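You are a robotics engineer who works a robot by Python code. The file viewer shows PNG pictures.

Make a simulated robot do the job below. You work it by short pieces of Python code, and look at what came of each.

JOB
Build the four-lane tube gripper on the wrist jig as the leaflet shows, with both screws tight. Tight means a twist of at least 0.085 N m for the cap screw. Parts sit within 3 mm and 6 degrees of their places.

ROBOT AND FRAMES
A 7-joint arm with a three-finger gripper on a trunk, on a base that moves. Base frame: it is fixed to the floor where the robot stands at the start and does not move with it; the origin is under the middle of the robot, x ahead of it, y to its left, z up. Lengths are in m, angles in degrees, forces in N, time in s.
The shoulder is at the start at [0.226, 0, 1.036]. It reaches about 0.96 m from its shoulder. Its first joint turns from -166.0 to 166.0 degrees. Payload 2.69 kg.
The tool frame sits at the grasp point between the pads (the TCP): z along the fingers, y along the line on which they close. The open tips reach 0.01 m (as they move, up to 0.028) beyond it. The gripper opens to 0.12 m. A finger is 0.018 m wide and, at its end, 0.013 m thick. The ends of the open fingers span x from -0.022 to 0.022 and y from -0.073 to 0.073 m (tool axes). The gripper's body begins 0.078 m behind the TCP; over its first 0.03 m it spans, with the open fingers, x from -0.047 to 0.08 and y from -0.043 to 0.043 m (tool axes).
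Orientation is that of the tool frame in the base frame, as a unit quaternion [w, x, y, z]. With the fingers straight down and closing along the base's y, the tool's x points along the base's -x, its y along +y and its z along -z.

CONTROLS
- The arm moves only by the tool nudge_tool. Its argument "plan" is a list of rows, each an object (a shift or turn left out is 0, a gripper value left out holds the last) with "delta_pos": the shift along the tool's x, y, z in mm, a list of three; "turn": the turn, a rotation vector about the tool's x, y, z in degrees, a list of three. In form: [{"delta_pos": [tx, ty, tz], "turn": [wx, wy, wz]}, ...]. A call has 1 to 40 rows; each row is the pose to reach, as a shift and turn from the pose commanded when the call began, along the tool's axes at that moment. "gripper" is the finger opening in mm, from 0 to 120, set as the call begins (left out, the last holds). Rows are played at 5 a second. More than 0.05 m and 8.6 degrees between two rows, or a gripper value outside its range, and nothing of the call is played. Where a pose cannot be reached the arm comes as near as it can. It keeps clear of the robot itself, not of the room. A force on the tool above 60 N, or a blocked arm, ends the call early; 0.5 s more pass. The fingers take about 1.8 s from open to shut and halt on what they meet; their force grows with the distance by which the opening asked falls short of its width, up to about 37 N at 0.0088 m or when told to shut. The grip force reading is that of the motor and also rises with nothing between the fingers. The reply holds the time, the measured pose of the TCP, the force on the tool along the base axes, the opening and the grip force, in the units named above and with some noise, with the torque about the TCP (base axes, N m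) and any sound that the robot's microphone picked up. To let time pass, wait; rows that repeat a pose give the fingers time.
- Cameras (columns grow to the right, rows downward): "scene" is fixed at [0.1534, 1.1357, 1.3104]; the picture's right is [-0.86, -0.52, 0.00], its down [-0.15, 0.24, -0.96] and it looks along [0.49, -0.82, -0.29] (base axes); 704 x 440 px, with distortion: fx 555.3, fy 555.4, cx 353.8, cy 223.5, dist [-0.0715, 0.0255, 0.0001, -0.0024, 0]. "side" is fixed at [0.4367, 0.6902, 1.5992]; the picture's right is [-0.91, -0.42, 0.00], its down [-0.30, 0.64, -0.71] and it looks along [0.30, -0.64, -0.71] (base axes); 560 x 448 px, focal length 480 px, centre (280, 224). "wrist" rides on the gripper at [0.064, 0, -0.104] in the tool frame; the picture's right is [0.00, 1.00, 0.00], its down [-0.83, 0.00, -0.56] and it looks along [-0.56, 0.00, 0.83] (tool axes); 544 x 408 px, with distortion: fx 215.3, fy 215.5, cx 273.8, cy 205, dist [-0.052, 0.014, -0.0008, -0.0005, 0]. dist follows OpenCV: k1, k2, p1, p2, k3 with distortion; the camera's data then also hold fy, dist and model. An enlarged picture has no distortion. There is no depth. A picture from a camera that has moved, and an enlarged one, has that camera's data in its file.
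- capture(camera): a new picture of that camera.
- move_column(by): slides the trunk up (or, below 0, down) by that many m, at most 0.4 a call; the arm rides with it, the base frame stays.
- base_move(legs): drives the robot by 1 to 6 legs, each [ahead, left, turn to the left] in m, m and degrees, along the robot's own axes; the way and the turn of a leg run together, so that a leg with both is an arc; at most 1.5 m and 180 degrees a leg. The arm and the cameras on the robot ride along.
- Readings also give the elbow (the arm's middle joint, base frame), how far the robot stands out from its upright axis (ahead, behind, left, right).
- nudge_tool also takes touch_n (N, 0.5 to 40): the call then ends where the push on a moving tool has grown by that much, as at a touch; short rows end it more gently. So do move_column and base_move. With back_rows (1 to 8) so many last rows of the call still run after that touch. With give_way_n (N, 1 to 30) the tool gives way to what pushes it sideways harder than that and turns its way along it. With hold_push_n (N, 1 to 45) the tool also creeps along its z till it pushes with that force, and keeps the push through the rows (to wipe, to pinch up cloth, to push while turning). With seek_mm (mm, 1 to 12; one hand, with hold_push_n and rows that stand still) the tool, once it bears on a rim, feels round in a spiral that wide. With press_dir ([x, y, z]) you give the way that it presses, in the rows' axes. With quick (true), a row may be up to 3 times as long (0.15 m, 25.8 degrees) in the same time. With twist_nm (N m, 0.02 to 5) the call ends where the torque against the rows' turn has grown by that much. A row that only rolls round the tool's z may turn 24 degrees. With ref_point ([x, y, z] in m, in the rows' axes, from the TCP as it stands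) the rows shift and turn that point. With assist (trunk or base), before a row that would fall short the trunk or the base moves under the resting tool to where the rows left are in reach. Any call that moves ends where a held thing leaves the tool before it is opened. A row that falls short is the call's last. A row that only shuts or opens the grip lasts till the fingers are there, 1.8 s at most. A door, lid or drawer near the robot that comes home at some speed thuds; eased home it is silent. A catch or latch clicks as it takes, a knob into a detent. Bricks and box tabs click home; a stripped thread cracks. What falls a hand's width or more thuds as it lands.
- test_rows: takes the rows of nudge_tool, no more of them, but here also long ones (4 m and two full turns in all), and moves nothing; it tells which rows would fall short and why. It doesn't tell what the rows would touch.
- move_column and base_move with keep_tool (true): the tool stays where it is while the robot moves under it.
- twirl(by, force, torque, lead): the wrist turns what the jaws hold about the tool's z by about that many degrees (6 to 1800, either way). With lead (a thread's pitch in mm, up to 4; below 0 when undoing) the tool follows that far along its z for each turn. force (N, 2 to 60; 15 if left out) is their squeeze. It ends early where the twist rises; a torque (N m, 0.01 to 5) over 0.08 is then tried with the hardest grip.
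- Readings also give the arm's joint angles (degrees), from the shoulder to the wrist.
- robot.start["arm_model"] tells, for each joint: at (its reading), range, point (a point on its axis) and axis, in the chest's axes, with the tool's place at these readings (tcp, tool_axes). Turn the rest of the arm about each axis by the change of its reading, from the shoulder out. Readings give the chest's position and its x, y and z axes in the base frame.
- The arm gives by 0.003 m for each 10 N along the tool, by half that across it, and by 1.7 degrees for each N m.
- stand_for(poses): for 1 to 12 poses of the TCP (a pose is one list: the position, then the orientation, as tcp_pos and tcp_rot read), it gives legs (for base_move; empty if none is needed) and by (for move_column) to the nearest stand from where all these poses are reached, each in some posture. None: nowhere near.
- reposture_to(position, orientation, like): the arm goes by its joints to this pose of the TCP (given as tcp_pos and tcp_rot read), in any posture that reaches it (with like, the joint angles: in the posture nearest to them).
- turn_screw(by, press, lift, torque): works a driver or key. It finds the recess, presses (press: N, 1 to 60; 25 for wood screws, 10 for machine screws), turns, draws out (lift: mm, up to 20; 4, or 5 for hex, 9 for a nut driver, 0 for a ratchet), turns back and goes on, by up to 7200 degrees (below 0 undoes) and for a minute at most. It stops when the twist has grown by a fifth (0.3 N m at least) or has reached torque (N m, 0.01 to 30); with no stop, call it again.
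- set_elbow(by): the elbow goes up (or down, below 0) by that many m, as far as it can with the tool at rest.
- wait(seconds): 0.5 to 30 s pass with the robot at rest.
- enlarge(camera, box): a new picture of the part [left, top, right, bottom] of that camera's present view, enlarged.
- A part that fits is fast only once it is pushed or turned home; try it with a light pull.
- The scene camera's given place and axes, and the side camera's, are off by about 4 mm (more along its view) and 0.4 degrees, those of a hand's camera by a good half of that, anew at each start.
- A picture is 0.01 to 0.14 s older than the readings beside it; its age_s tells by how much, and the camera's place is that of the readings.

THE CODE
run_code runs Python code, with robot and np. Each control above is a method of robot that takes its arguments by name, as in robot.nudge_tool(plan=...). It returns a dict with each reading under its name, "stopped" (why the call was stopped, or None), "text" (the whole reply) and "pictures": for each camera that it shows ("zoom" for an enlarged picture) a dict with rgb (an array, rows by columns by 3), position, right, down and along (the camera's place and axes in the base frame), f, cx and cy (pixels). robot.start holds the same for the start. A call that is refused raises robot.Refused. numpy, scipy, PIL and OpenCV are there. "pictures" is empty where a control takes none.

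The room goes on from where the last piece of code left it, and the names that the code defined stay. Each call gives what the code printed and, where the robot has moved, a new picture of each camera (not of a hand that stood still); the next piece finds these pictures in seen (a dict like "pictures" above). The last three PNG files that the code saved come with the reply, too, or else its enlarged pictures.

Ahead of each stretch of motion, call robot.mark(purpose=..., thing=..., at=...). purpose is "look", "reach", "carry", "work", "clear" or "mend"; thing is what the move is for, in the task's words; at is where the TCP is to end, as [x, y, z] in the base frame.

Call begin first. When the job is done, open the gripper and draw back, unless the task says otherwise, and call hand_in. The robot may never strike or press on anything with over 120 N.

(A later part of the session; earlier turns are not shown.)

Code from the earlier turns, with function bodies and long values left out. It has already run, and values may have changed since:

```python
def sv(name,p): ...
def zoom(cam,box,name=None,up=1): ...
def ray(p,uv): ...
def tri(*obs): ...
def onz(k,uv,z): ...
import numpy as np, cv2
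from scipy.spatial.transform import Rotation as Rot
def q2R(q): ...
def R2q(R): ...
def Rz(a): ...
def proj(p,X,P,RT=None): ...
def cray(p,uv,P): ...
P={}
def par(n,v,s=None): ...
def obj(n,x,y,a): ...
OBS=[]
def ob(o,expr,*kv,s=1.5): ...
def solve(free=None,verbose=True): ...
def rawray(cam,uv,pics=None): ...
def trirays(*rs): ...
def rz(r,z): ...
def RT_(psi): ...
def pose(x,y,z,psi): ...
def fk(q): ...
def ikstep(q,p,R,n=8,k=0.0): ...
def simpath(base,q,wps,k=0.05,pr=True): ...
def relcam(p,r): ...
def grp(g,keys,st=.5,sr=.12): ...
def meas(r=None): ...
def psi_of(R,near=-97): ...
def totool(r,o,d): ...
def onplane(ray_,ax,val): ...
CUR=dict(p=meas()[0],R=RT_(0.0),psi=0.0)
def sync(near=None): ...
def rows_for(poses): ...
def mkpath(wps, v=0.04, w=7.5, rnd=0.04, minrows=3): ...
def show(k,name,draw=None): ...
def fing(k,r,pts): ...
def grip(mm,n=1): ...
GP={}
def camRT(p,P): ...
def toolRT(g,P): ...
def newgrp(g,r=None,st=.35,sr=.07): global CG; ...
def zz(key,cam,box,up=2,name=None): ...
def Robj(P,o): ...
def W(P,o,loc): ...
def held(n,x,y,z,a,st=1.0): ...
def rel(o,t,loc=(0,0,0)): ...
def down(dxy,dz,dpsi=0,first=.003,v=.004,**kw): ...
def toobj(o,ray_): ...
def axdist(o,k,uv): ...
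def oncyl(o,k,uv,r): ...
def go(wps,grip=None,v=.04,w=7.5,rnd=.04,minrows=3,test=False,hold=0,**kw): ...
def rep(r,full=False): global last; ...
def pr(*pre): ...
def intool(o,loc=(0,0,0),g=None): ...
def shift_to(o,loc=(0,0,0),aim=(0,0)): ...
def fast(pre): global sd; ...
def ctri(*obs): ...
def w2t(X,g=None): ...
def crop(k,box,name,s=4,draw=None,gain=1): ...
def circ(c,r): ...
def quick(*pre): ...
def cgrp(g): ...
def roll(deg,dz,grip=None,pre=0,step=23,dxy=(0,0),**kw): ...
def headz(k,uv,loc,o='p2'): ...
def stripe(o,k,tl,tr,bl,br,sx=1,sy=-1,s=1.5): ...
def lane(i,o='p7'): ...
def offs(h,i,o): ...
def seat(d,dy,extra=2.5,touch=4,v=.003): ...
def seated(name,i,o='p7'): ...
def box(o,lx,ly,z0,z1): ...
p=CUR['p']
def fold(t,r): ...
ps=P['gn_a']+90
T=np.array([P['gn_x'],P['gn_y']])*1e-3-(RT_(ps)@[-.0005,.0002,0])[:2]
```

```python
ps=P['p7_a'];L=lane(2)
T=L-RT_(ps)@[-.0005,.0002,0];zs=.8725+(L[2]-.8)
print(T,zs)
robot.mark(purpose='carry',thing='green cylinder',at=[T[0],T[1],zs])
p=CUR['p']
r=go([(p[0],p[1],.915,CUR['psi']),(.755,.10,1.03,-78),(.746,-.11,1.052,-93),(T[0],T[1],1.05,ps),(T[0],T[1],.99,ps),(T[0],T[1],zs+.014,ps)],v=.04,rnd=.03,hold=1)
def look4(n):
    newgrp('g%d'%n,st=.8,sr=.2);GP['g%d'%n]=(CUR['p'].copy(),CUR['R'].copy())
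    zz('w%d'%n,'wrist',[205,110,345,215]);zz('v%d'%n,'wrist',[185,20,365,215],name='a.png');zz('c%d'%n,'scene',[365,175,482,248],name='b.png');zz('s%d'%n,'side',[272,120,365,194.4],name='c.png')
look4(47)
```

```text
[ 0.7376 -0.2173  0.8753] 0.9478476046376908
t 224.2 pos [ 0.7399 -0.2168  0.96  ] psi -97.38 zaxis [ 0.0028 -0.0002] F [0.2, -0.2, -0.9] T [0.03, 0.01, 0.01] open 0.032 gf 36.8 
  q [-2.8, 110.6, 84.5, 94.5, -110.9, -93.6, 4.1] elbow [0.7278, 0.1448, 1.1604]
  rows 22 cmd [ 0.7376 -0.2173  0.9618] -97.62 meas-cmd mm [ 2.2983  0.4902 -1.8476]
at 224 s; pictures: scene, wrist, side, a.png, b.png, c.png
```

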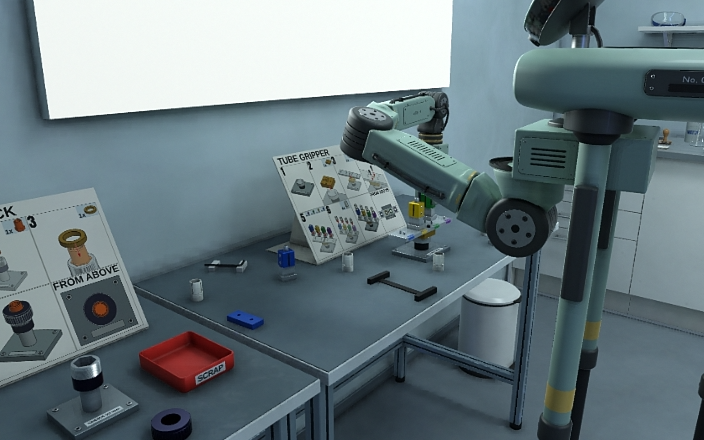

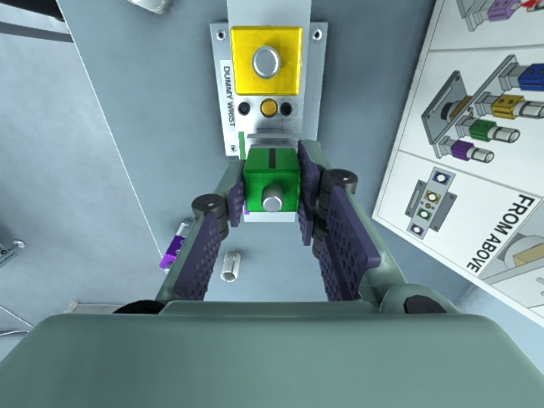

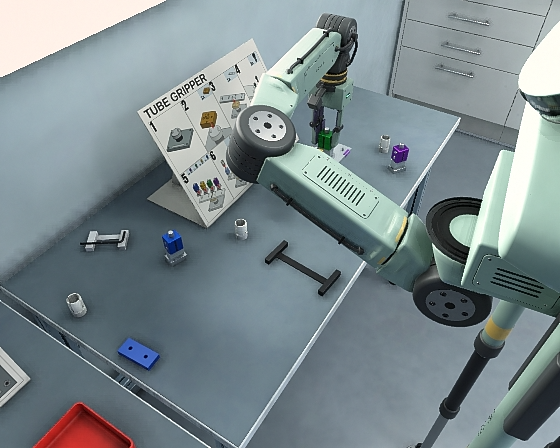

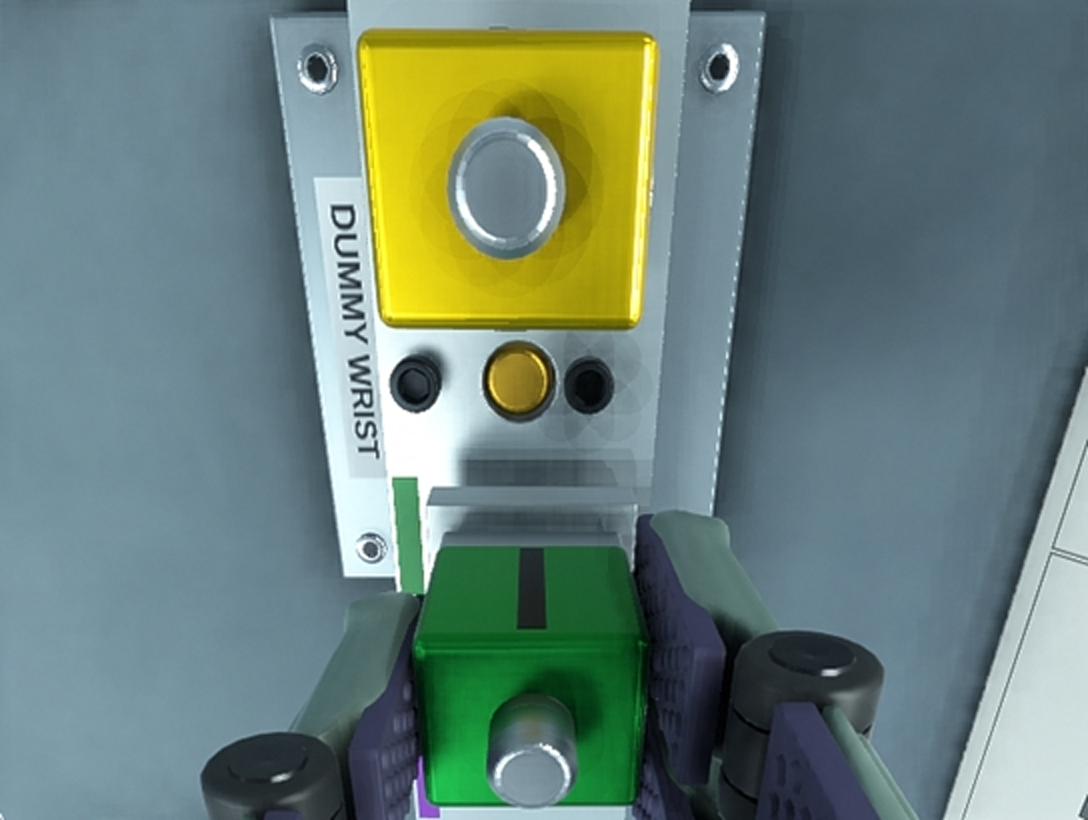

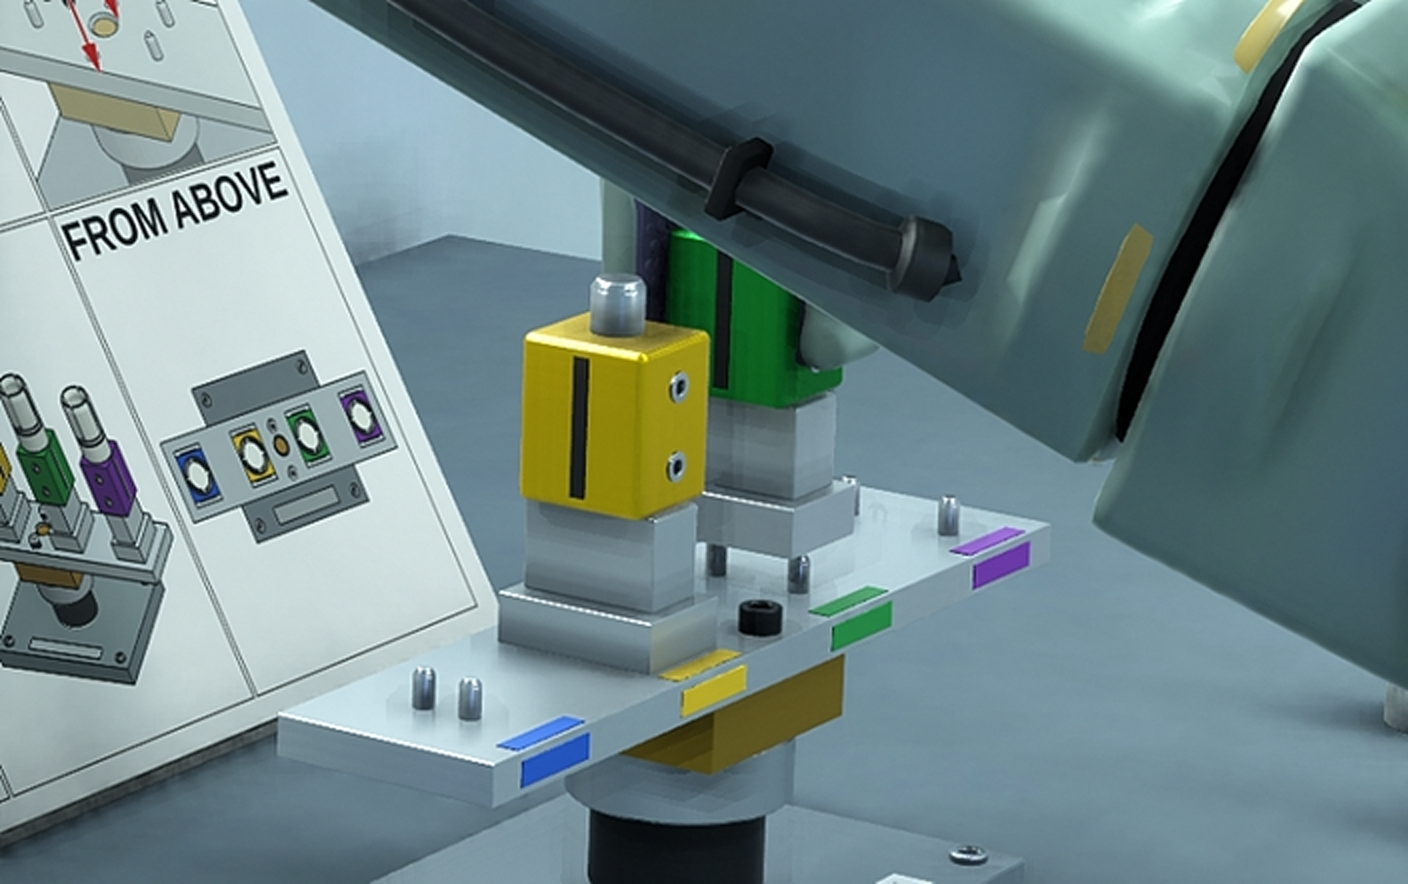

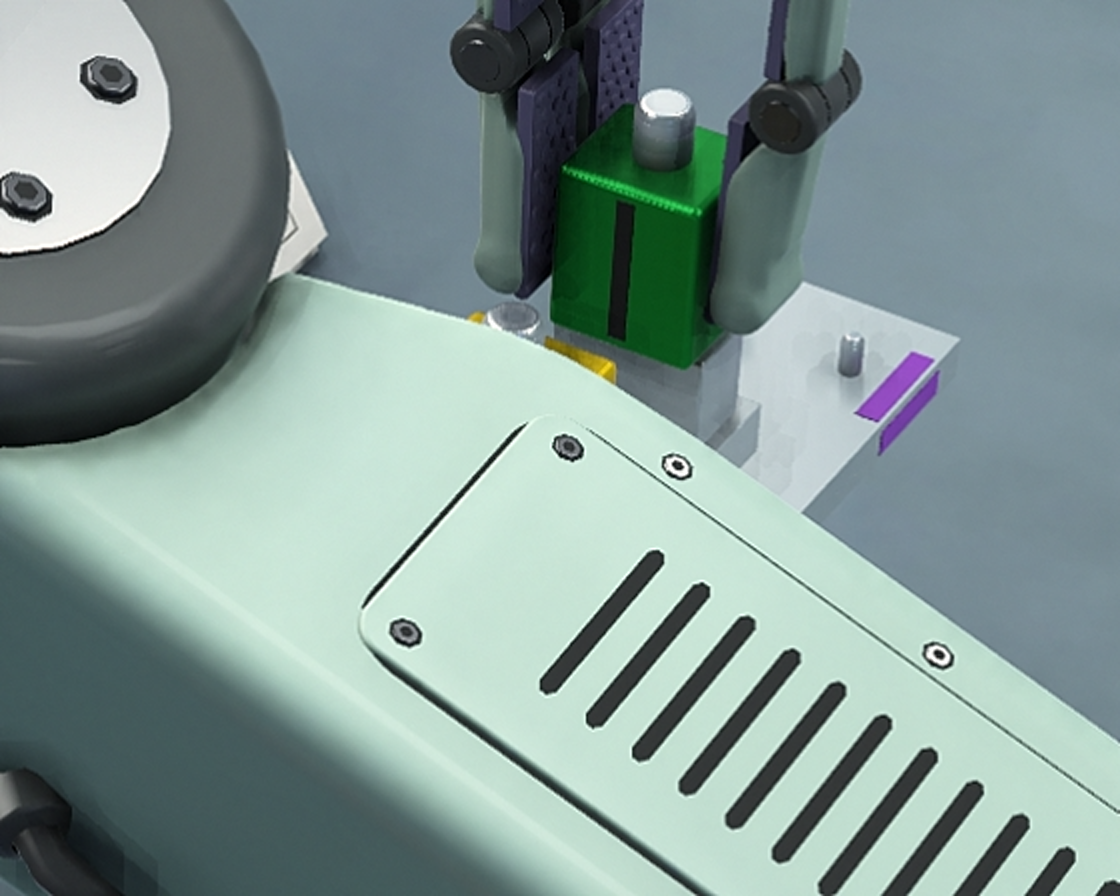

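```python
ks=sorted({o[3] for o in OBS if o[0] in('hy','sy')});print(ks)
for o in OBS:
    if o[3] in ks or o[0]=='p7': print(o[0],o[1],o[3],o[4],o[5])
print({k:round(v,2) for k,v in P.items() if k.startswith(('sy_','p7_','hy_'))})
show('w47','a.png')
```

```text
['c38', 's38', 'w38b']
p7 (-rL,-rW,rH) w35 [ 57. 266.] 1.5
p7 (rL,-rW,rH) w35 [954. 735.] 2
p7 (lx0,ly0,rH+rP) w35 [190. 144.] 1.5
p7 (lx0,-ly0,rH+rP) w35 [178. 222.] 1.5
p7 (lx1,ly1,rH+rP) w35 [552. 346.] 1.5
p7 (lx1,-ly1,rH+rP) w35 [513. 425.] 1.5
p7 (lx3,ly3,rH+rP) w35 [1036.  613.] 1.5
p7 (lx3,-ly3,rH+rP) w35 [948. 689.] 1.5
p7 (lx2,ly2,rH+rP) w35 [824. 496.] 1.5
p7 (-rL,rW,rH) c35 [278. 474.] 1.5
p7 (-rL,-rW,rH) c35 [494. 526.] 1.5
p7 (-rL,rW,rH) s36 [139. 699.] 1.5
p7 (-rL,-rW,rH) s36 [391. 806.] 1.5
p7 (rL,rW,rH) s36 [729.  98.] 1.5
p7 (rL,-rW,rH) s36 [960. 182.] 1.5
hy (1*sw,-1*cW,sz1) w38b [491. 459.] 1.5
hy (-1*sw,-1*cW,sz1) w38b [546. 460.] 1.5
hy (1*sw,-1*cW,sz0) w38b [499. 307.] 1.5
hy (-1*sw,-1*cW,sz0) w38b [545. 308.] 1.5
hy (fL,-fW,fH) w38b [327. 225.] 1.5
hy (-fL,-fW,fH) w38b [724. 226.] 1.5
hy (0,0,cH) w38b [516. 742.] 2
hy (fL,-fW,0) w38b [340. 190.] 2.5
hy (-fL,-fW,0) w38b [714. 192.] 2.5
hy (-fL,-fW,fH) c38 [502. 529.] 1.5
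hy (fL,-fW,fH) c38 [654. 559.] 1.5
hy (fL,fW,fH) c38 [720. 533.] 1.5
hy (-1*sw,-1*cW,sz0) c38 [573. 434.] 1.5
hy (1*sw,-1*cW,sz0) c38 [587. 436.] 1.5
hy (-fL,-fW,fH) s38 [376. 562.] 1.5
hy (fL,-fW,fH) s38 [554. 631.] 1.5
hy (fL,fW,fH) s38 [621. 555.] 1.5
hy (0,0,cH) s38 [518. 251.] 1.5
hy (-1*sw,-1*cW,sz1) s38 [468. 352.] 1.5
hy (1*sw,-1*cW,sz1) s38 [485. 357.] 1.5
hy (-1*sw,-1*cW,sz0) s38 [461. 488.] 1.5
hy (1*sw,-1*cW,sz0) s38 [477. 494.] 1.5
p7 (-rL,-rW,rH) w38 [366.  14.] 1.5
p7 (-rL,rW,rH) w38 [702.  16.] 1.5
p7 (lx0,-ly0,rH+rP) w38 [498.5 182.5] 1.5
p7 (lx0,ly0,rH+rP) w38 [568. 183.] 1.5
p7 (lx3,-ly3,rH+rP) w38c [405. 543.] 1.5
p7 (lx3,ly3,rH+rP) w38c [673.  544.5] 1.5
p7 (rL,-rW,rH) w38c [282. 634.] 1.5
p7 (rL,rW,rH) w38c [799. 638.] 1.5
{'p7_x': np.float64(741.89), 'p7_y': np.float64(-186.73), 'p7_a': np.float64(-97.62), 'p7_z': np.float64(51.94), 'hy_x': np.float64(746.37), 'hy_y': np.float64(-156.38), 'hy_a': np.float64(-187.36), 'hy_z': np.float64(90.49), 'hy_rx': np.float64(-0.22), 'hy_ry': np.float64(-0.04), 'sy_x': 746.06, 'sy_y': -155.59, 'sy_a': -187.62, 'sy_z': 75.36}
at 224 s; pictures: a.png
```

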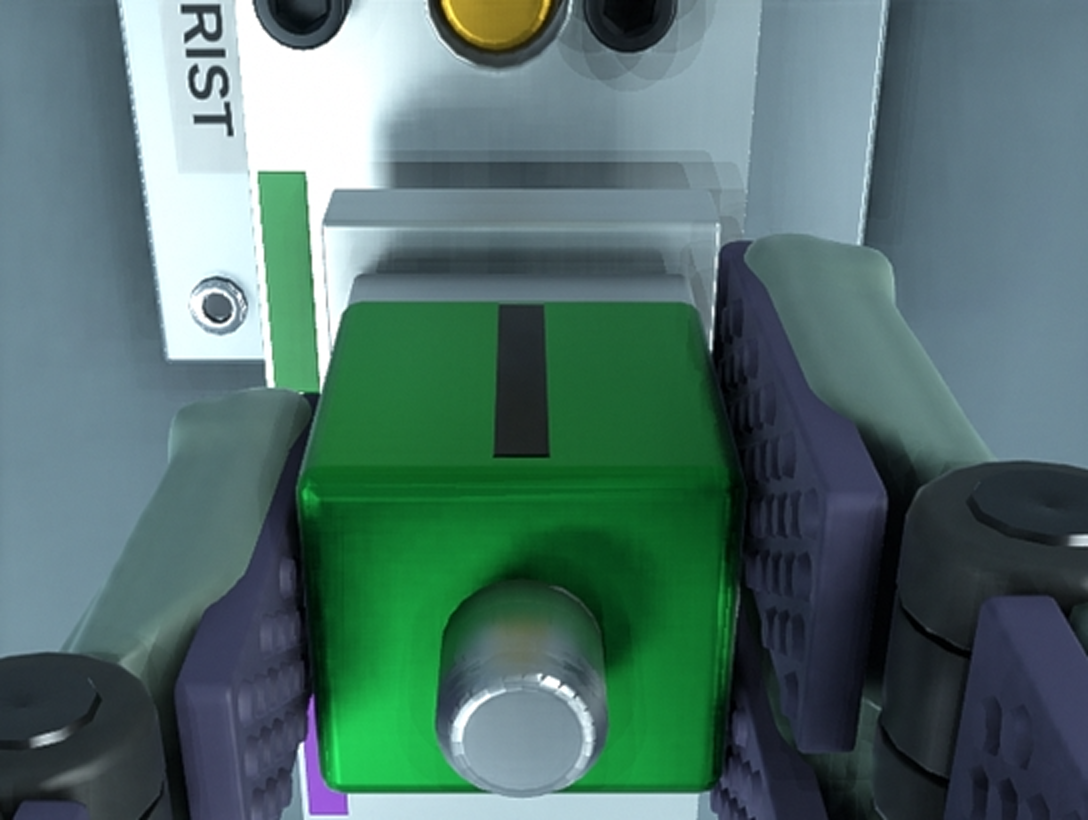

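```python
held('hg',T[0]*1e3,T[1]*1e3,89.5,ps-90,.6)
stripe('hg','w47',(494,457),(549,457),(499,306),(544,306),sx=-1)
ob('hg','(fL,-fW,fH)',('w47',(324,225)));ob('hg','(-fL,-fW,fH)',('w47',(720,224)));ob('hg','(0,0,cH)',('w47',(521,742)),s=2)
ob('hg','(fL,-fW,0)',('w47',(334,189)),s=2.5)
stripe('hg','s47',(617,201),(634,204),(608,335),(625,340))
ob('hg','(0,0,cH)',('s47',(665,102)));ob('hg','(fL,fW,fH)',('s47',(761,404)),s=2)
ob('hg','(fL,-fW,fH)',('c47',(791,511)));ob('hg','(fL,fW,fH)',('c47',(855,484)));ob('hg','(fL,-fW,0)',('c47',(789,559)),s=2)
stripe('hg','c47',None,None,(713,388),(727,390))
ob('jig','(-(jL-jS),-(jW-jS),jSz)',('v47',(317,68)));ob('jig','(-(jL-jS),(jW-jS),jSz)',('v47',(719,68)));ob('jig','((jL-jS),-(jW-jS),jSz)',('v47',(370,547)),('w47',(217,305)))
ob('sy','(0,0,cH)',('v47',(506,187)),('c47',(618,281)),s=2)
quick('hg_','g47_')
d,dy=offs('hg',2,'p7')
pins=[W(P,'p7',(P['lx%d'%i],s*P['ly%d'%i],P['rH']+P['rP'])) for i in range(4) for s in(1,-1)]
D=box('hg',P['fL'],P['fW'],0,P['fH'])+box('p7',P['rL'],P['rW'],0,P['rH'])[1:]+pins+box('sy',P['fL'],P['fW'],0,P['fH'])+[W(P,'sy',(0,0,P['cH'])),W(P,'hg',(0,0,P['cH']))]
show('v47','a.png',D);show('c47','b.png',D);show('s47','c.png',D)
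```

```text
rms 0.643477479829435
  big hg (0,0,cH) w47 [ 0.4107 -4.8039]
g47_t0=2.89(0.15)  g47_r0=0.03(0.08)  g47_t1=-0.37(0.16)  g47_r1=-0.16(0.07)  g47_t2=-1.81(0.37)  g47_r2=0.24(0.11)  hg_x=740.50(0.14)  hg_y=-218.18(0.18)  hg_a=-187.34(0.28)  hg_z=87.54(0.17)  hg_rx=-0.01(0.15)  hg_ry=0.15(0.11)
foot minus lane [ 2.7706 -0.364  12.1852] yaw 0.2830419268096307 tilt -0.01307621069087539 0.15352462936520742 in tool (array([-0.5751, -0.1103, 72.5086]), np.float64(-97.3858118926674))
at 224 s; pictures: a.png, b.png, c.png
```

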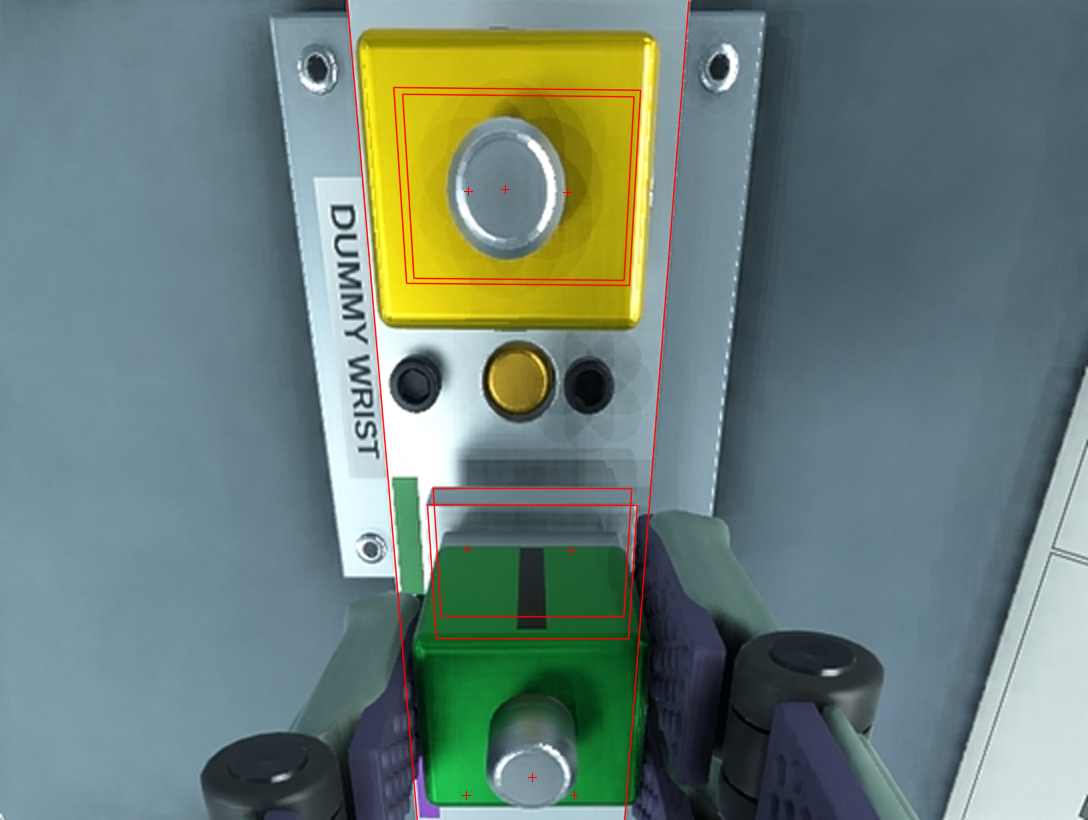

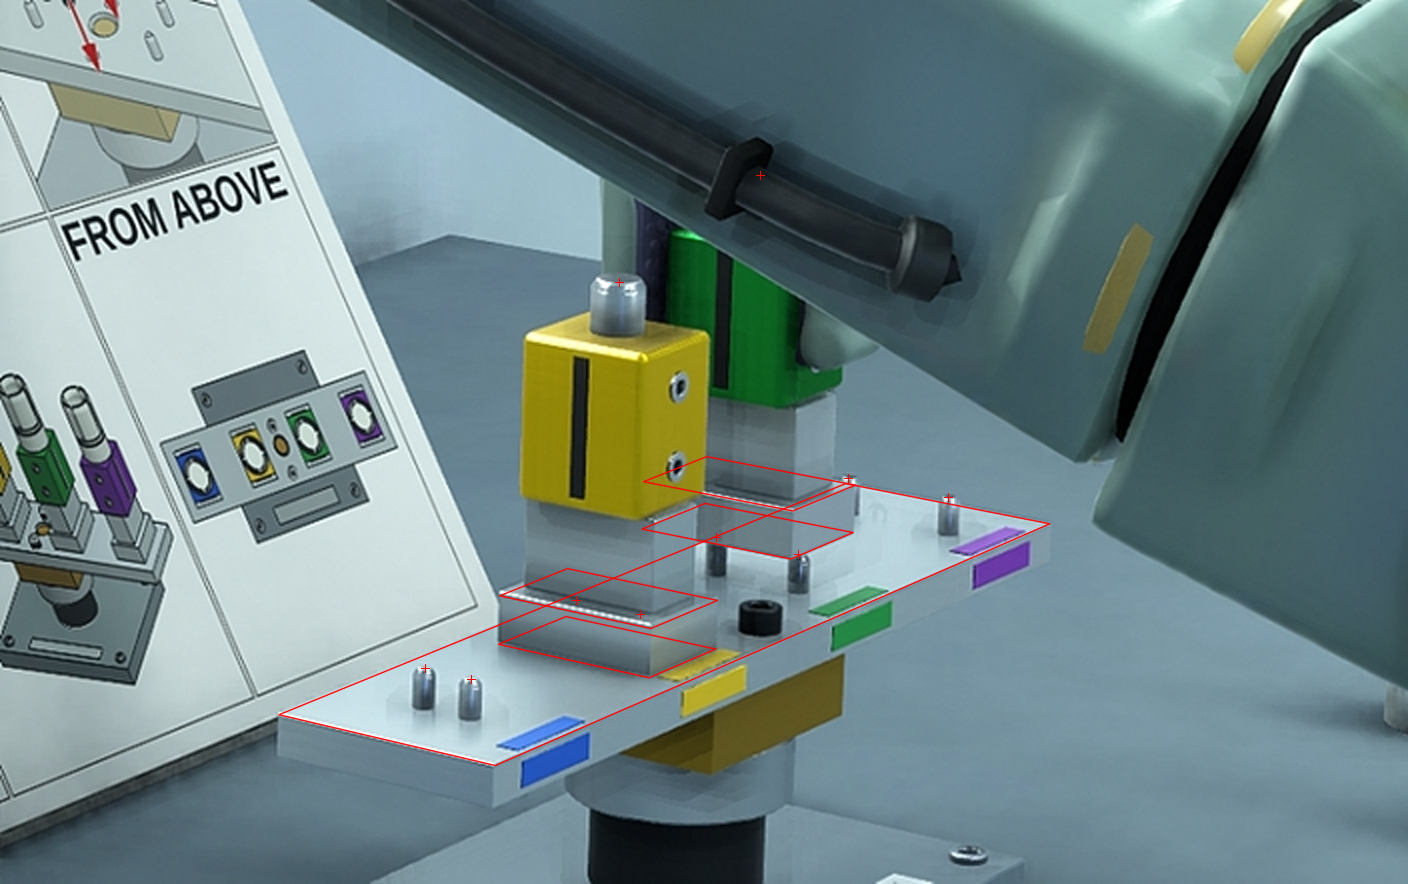

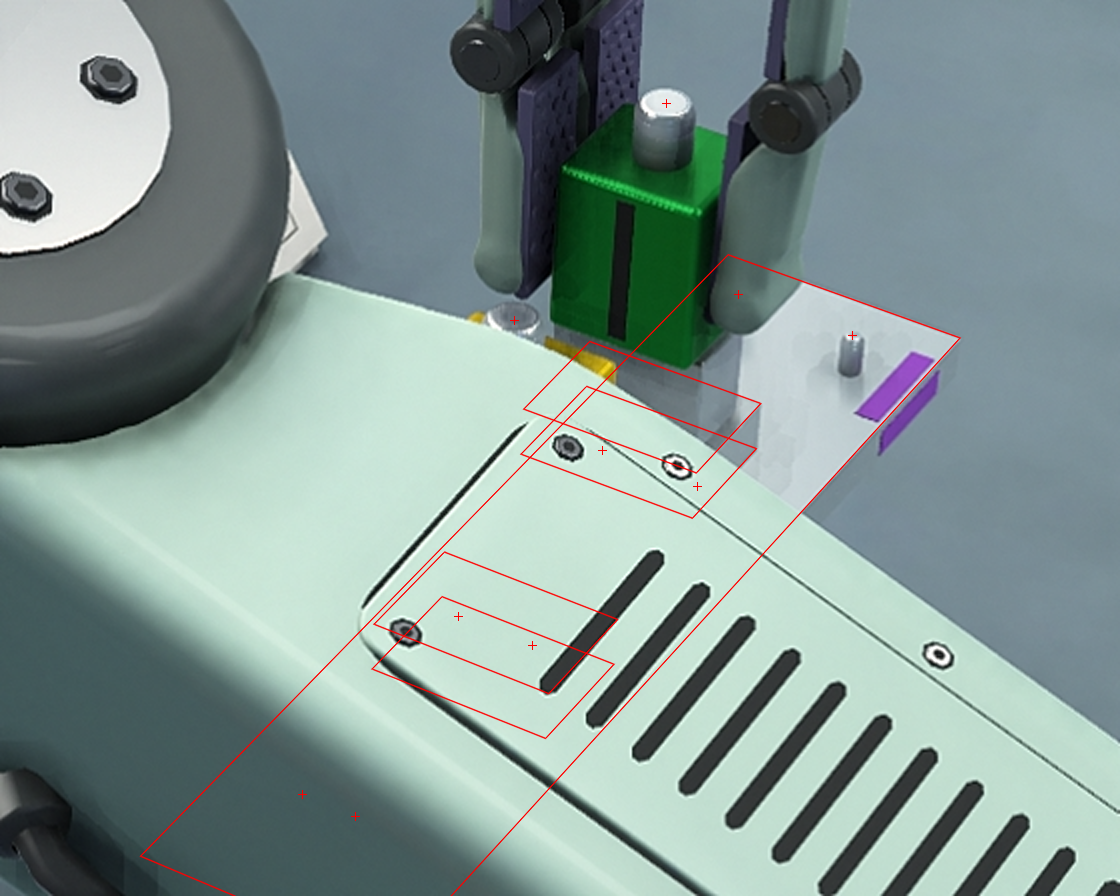

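```python
print(P['rP'])
p=CUR['p']
r=go([(p[0]-d[0]*1e-3,p[1]-d[1]*1e-3,p[2]-.001,CUR['psi']-dy*.8)],v=.002,minrows=2,hold=1)
look4(48)
for k in('x','y','a','z','rx','ry'): pass
held('hg2',P['hg_x']-d[0],P['hg_y']-d[1],P['hg_z']-1,P['hg_a']-dy*.8,.6)
for i in range(3): P['g48_t%d'%i]=P['g47_t%d'%i];P['g48_r%d'%i]=P['g47_r%d'%i]
def drawall(h):
    pins=[W(P,'p7',(P['lx%d'%i],s*P['ly%d'%i],P['rH']+P['rP'])) for i in range(4) for s in(1,-1)]
    js=[W(P,'jig',(a*(P['jL']-P['jS']),b*(P['jW']-P['jS']),P['jSz'])) for a in(1,-1) for b in(1,-1)]
    return box(h,P['fL'],P['fW'],0,P['fH'])+box('p7',P['rL'],P['rW'],0,P['rH'])[1:]+pins+js+[W(P,'sy',(0,0,P['cH'])),W(P,h,(0,0,P['cH']))]
D=drawall('hg2');show('v48','a.png',D);crop('c48',(600,400,950,650),'b.png',3,D);crop('s48',(450,50,1000,520),'c.png',2,D)
```

```text
9.052611561910988
t 225.3 pos [ 0.7358 -0.2177  0.9581] psi -97.87 zaxis [0.003  0.0026] F [-0.4, 0.3, -0.5] T [0.03, -0.03, 0.0] open 0.032 gf 37.0 
  q [-2.8, 110.5, 84.3, 95.2, -110.8, -93.6, 3.9] elbow [0.7272, 0.1388, 1.1599]
  rows 5 cmd [ 0.7348 -0.2169  0.9608] -97.85 meas-cmd mm [ 0.9689 -0.7738 -2.7476]
at 225 s; pictures: scene, wrist, side, a.png, b.png, c.png
```

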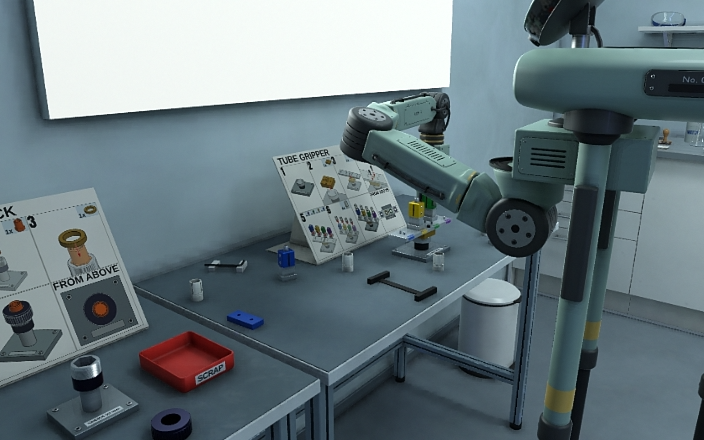

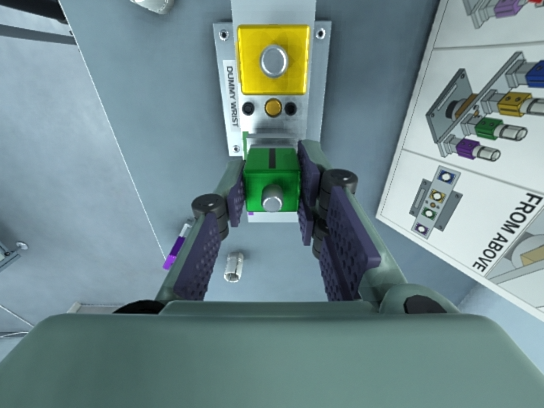

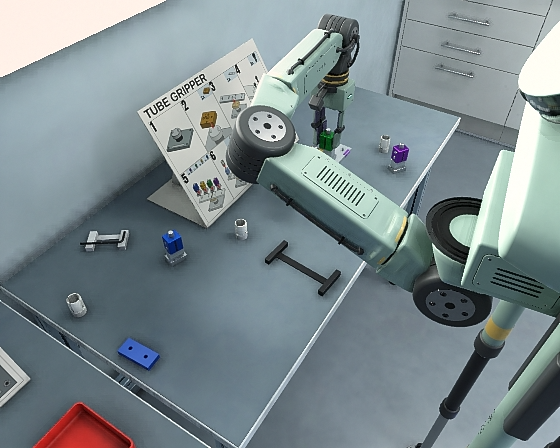

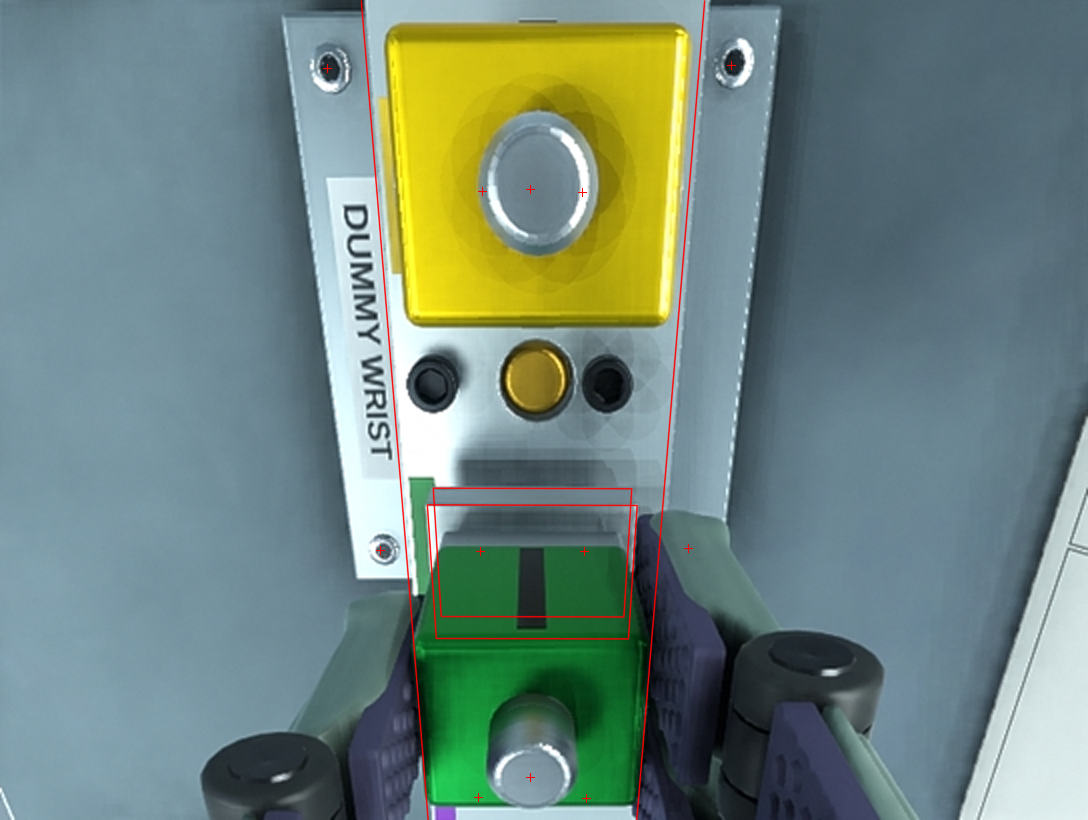

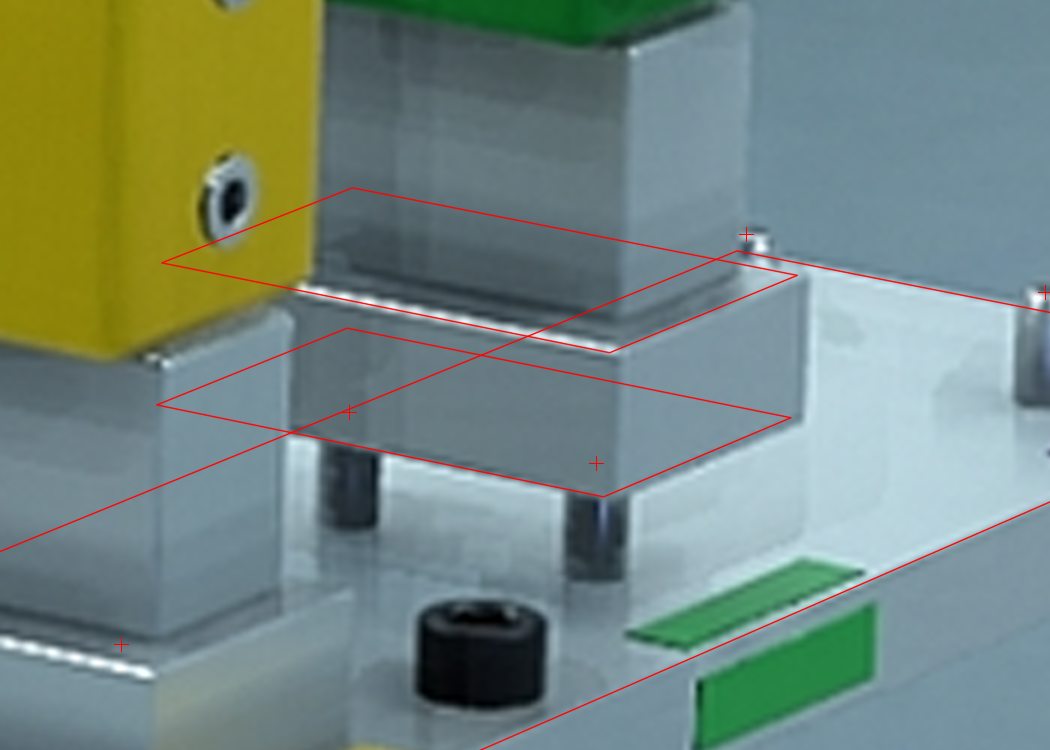

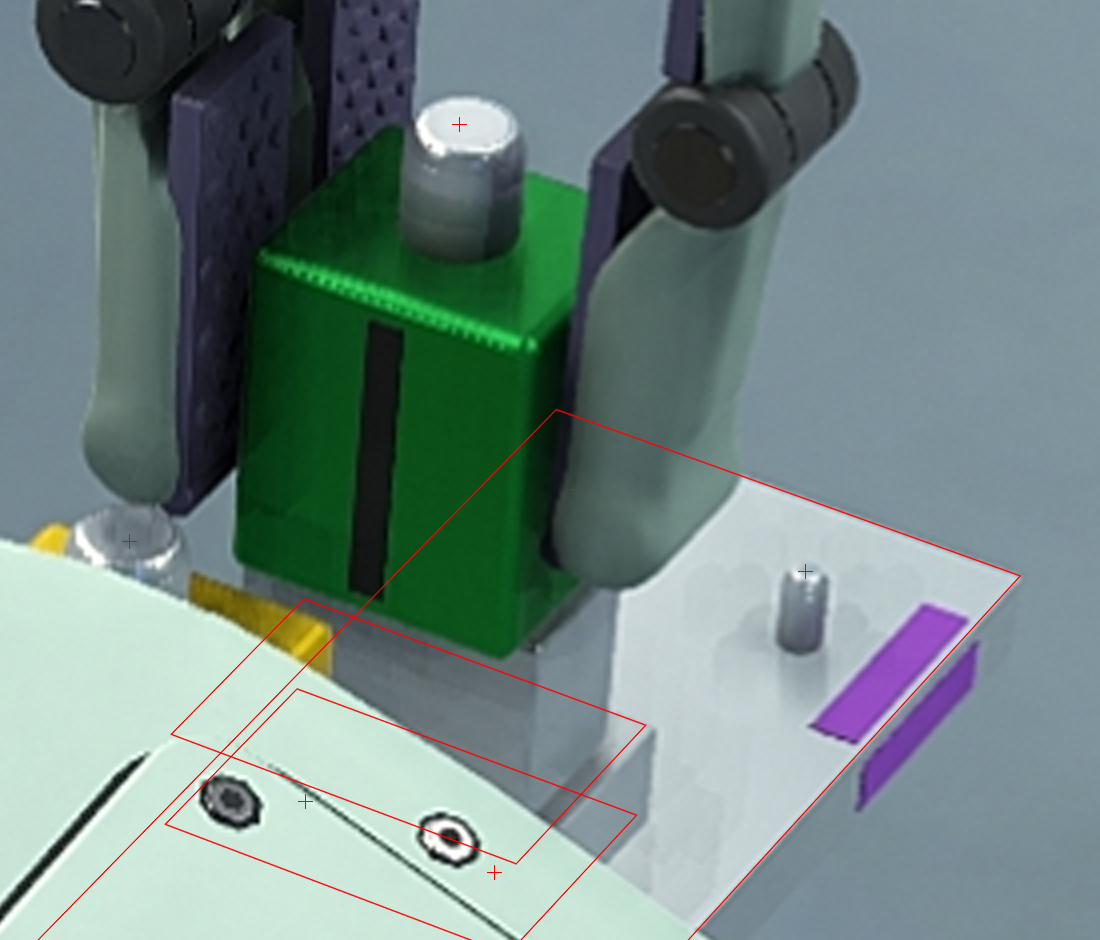

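```python
def heldw(h,k,tl,tr,bl,br,f1,f2,stud):
    stripe(h,k,tl,tr,bl,br,sx=-1);ob(h,'(fL,-fW,fH)',(k,f1));ob(h,'(-fL,-fW,fH)',(k,f2));ob(h,'(0,0,cH)',(k,stud),s=3)
heldw('hg2','w48',(494,457),(549,457),(499,306),(544,306),(324,225),(720,224),(521,740))
c=lambda u,v:(600+u/3,400+v/3);s_=lambda u,v:(450+u/2,50+v/2)
ob('hg2','(fL,-fW,fH)',('c48',c(620,351)));ob('hg2','(fL,fW,fH)',('c48',c(809,274)),('s48',s_(655,727)));ob('hg2','(fL,-fW,0)',('c48',c(617,497)),s=2);ob('hg2','(fL,fW,0)',('c48',c(803,420)),s=2)
stripe('hg2','s48',s_(370,320),s_(404,328),s_(350,590),s_(383,600));ob('hg2','(0,0,cH)',('s48',s_(467,125)))
ob('jig','(-(jL-jS),-(jW-jS),jSz)',('v48',(330,68)));ob('jig','(-(jL-jS),(jW-jS),jSz)',('v48',(734,62)));ob('jig','((jL-jS),-(jW-jS),jSz)',('v48',(384,549)))
ob('sy','(0,0,cH)',('v48',(539,183)),s=2)
quick('hg2_','g48_')
d,dy=offs('hg2',2,'p7')
D=drawall('hg2');show('v48','a.png',D);crop('c48',(600,400,950,650),'b.png',3,D)
```

```text
rms 0.39216020978853683
g48_t0=1.75(0.15)  g48_r0=0.04(0.08)  g48_t1=-0.58(0.16)  g48_r1=-0.17(0.09)  g48_t2=-1.81(0.41)  g48_r2=-0.04(0.11)  hg2_x=736.66(0.15)  hg2_y=-218.10(0.20)  hg2_a=-187.62(0.27)  hg2_z=86.47(0.19)  hg2_rx=-0.08(0.14)  hg2_ry=0.13(0.12)
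foot minus lane [-1.0692 -0.2866 11.1155] yaw 0.006750570482978446 tilt -0.07608504175797538 0.12678728172155687 in tool (array([-0.6574, -0.0414, 72.5729]), np.float64(-97.88697613554808))
at 225 s; pictures: a.png, b.png
```

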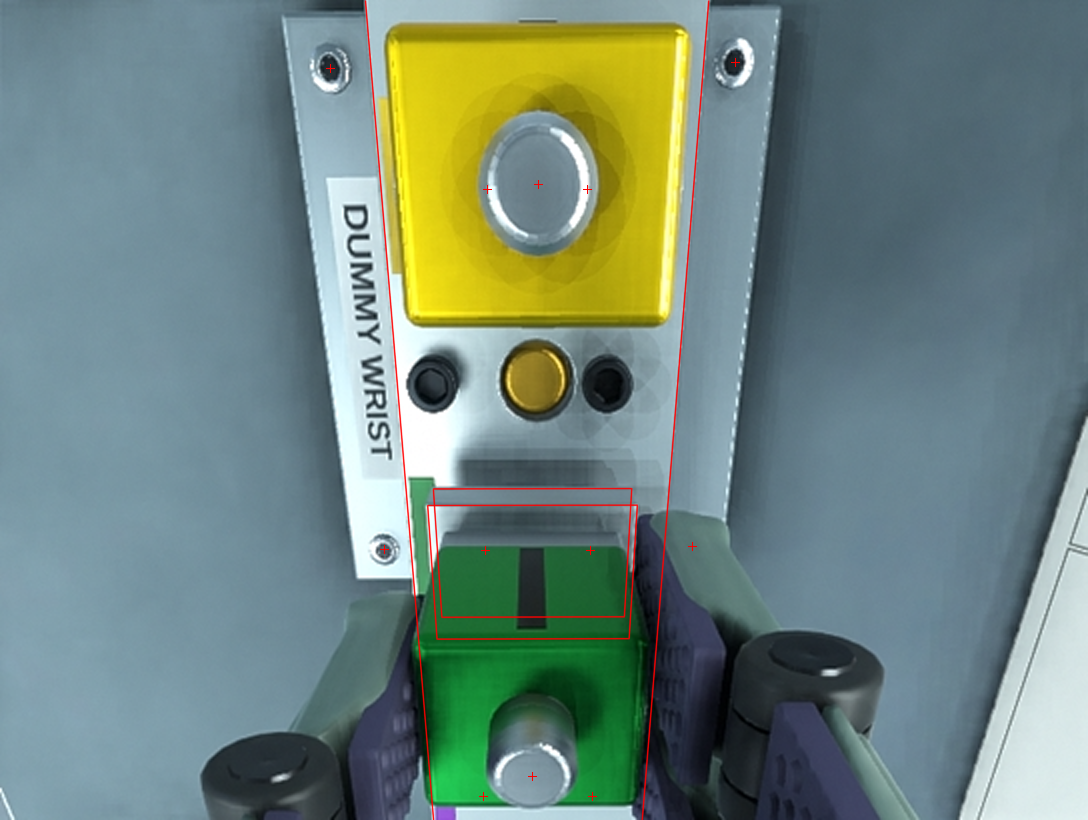

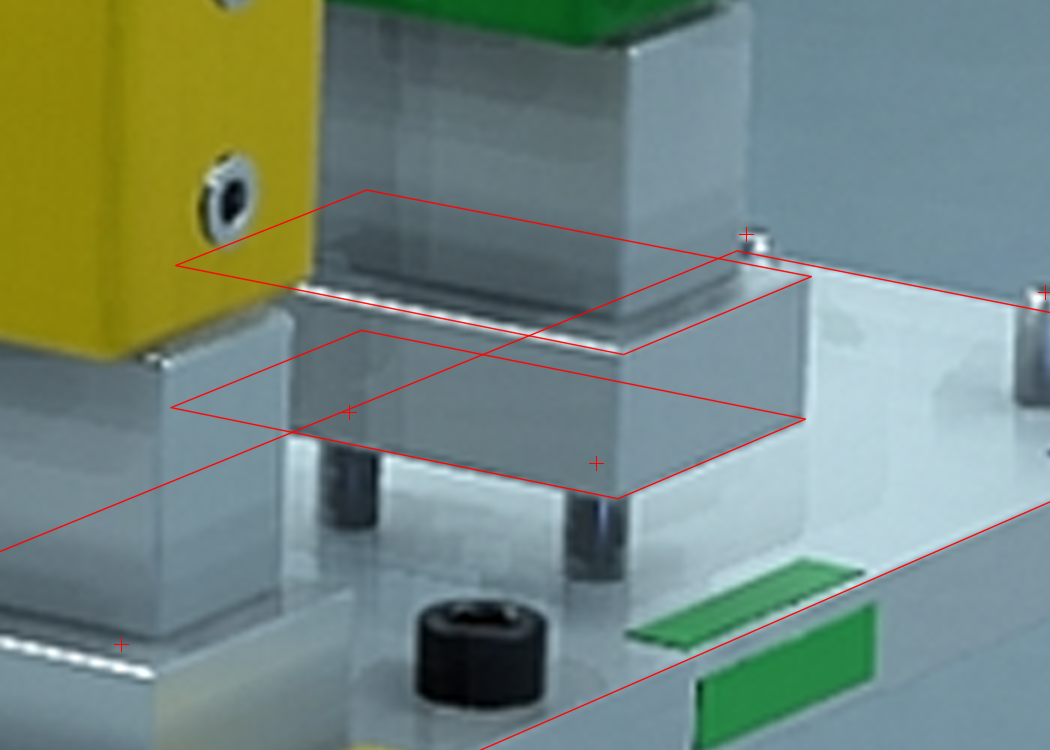

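```python
def seat(d,dy,extra=2.5,touch=4,v=.003,first=.001):
    z0=meas()[0][2];zc=CUR['p'][2]
    r=down((-d[0],-d[1]),(d[2]+extra)*1e-3,dpsi=-dy,first=first,v=v,touch_n=touch)
    tr=(z0-meas()[0][2])*1e3;print('travel',tr,'expected',d[2])
    if r['stopped'] and abs(tr-d[2])<2: CUR['p'][2]=zc-d[2]*1e-3
    return r
r=seat(d,0)
look4(49);seated('sg',2)
D=drawall('sg');show('v49','a.png');crop('c49',(450,400,1100,820),'b.png',2,D)
```

```text
t 227.4 pos [ 0.737  -0.2176  0.9482] psi -98.03 zaxis [ 0.007  -0.0019] F [1.0, 0.2, -0.2] T [-0.08, -0.12, -0.01] open 0.032 gf 36.9 
  q [-2.9, 109.6, 84.9, 95.9, -109.6, -92.8, 3.6] elbow [0.7294, 0.1423, 1.154]
  >> heard: snap
  >> stopped in row 8: the force on the tool changed by as much as was asked; the commanded pose now lies on the row's line, as far along as the tool got
  rows 8 cmd [ 0.7359 -0.2166  0.9482] -97.85 meas-cmd mm [ 1.0997 -0.9604  0.008 ]
travel 9.89999999999991 expected 11.115483717395902
at 227 s; pictures: scene, wrist, side, c.png, a.png, b.png
```

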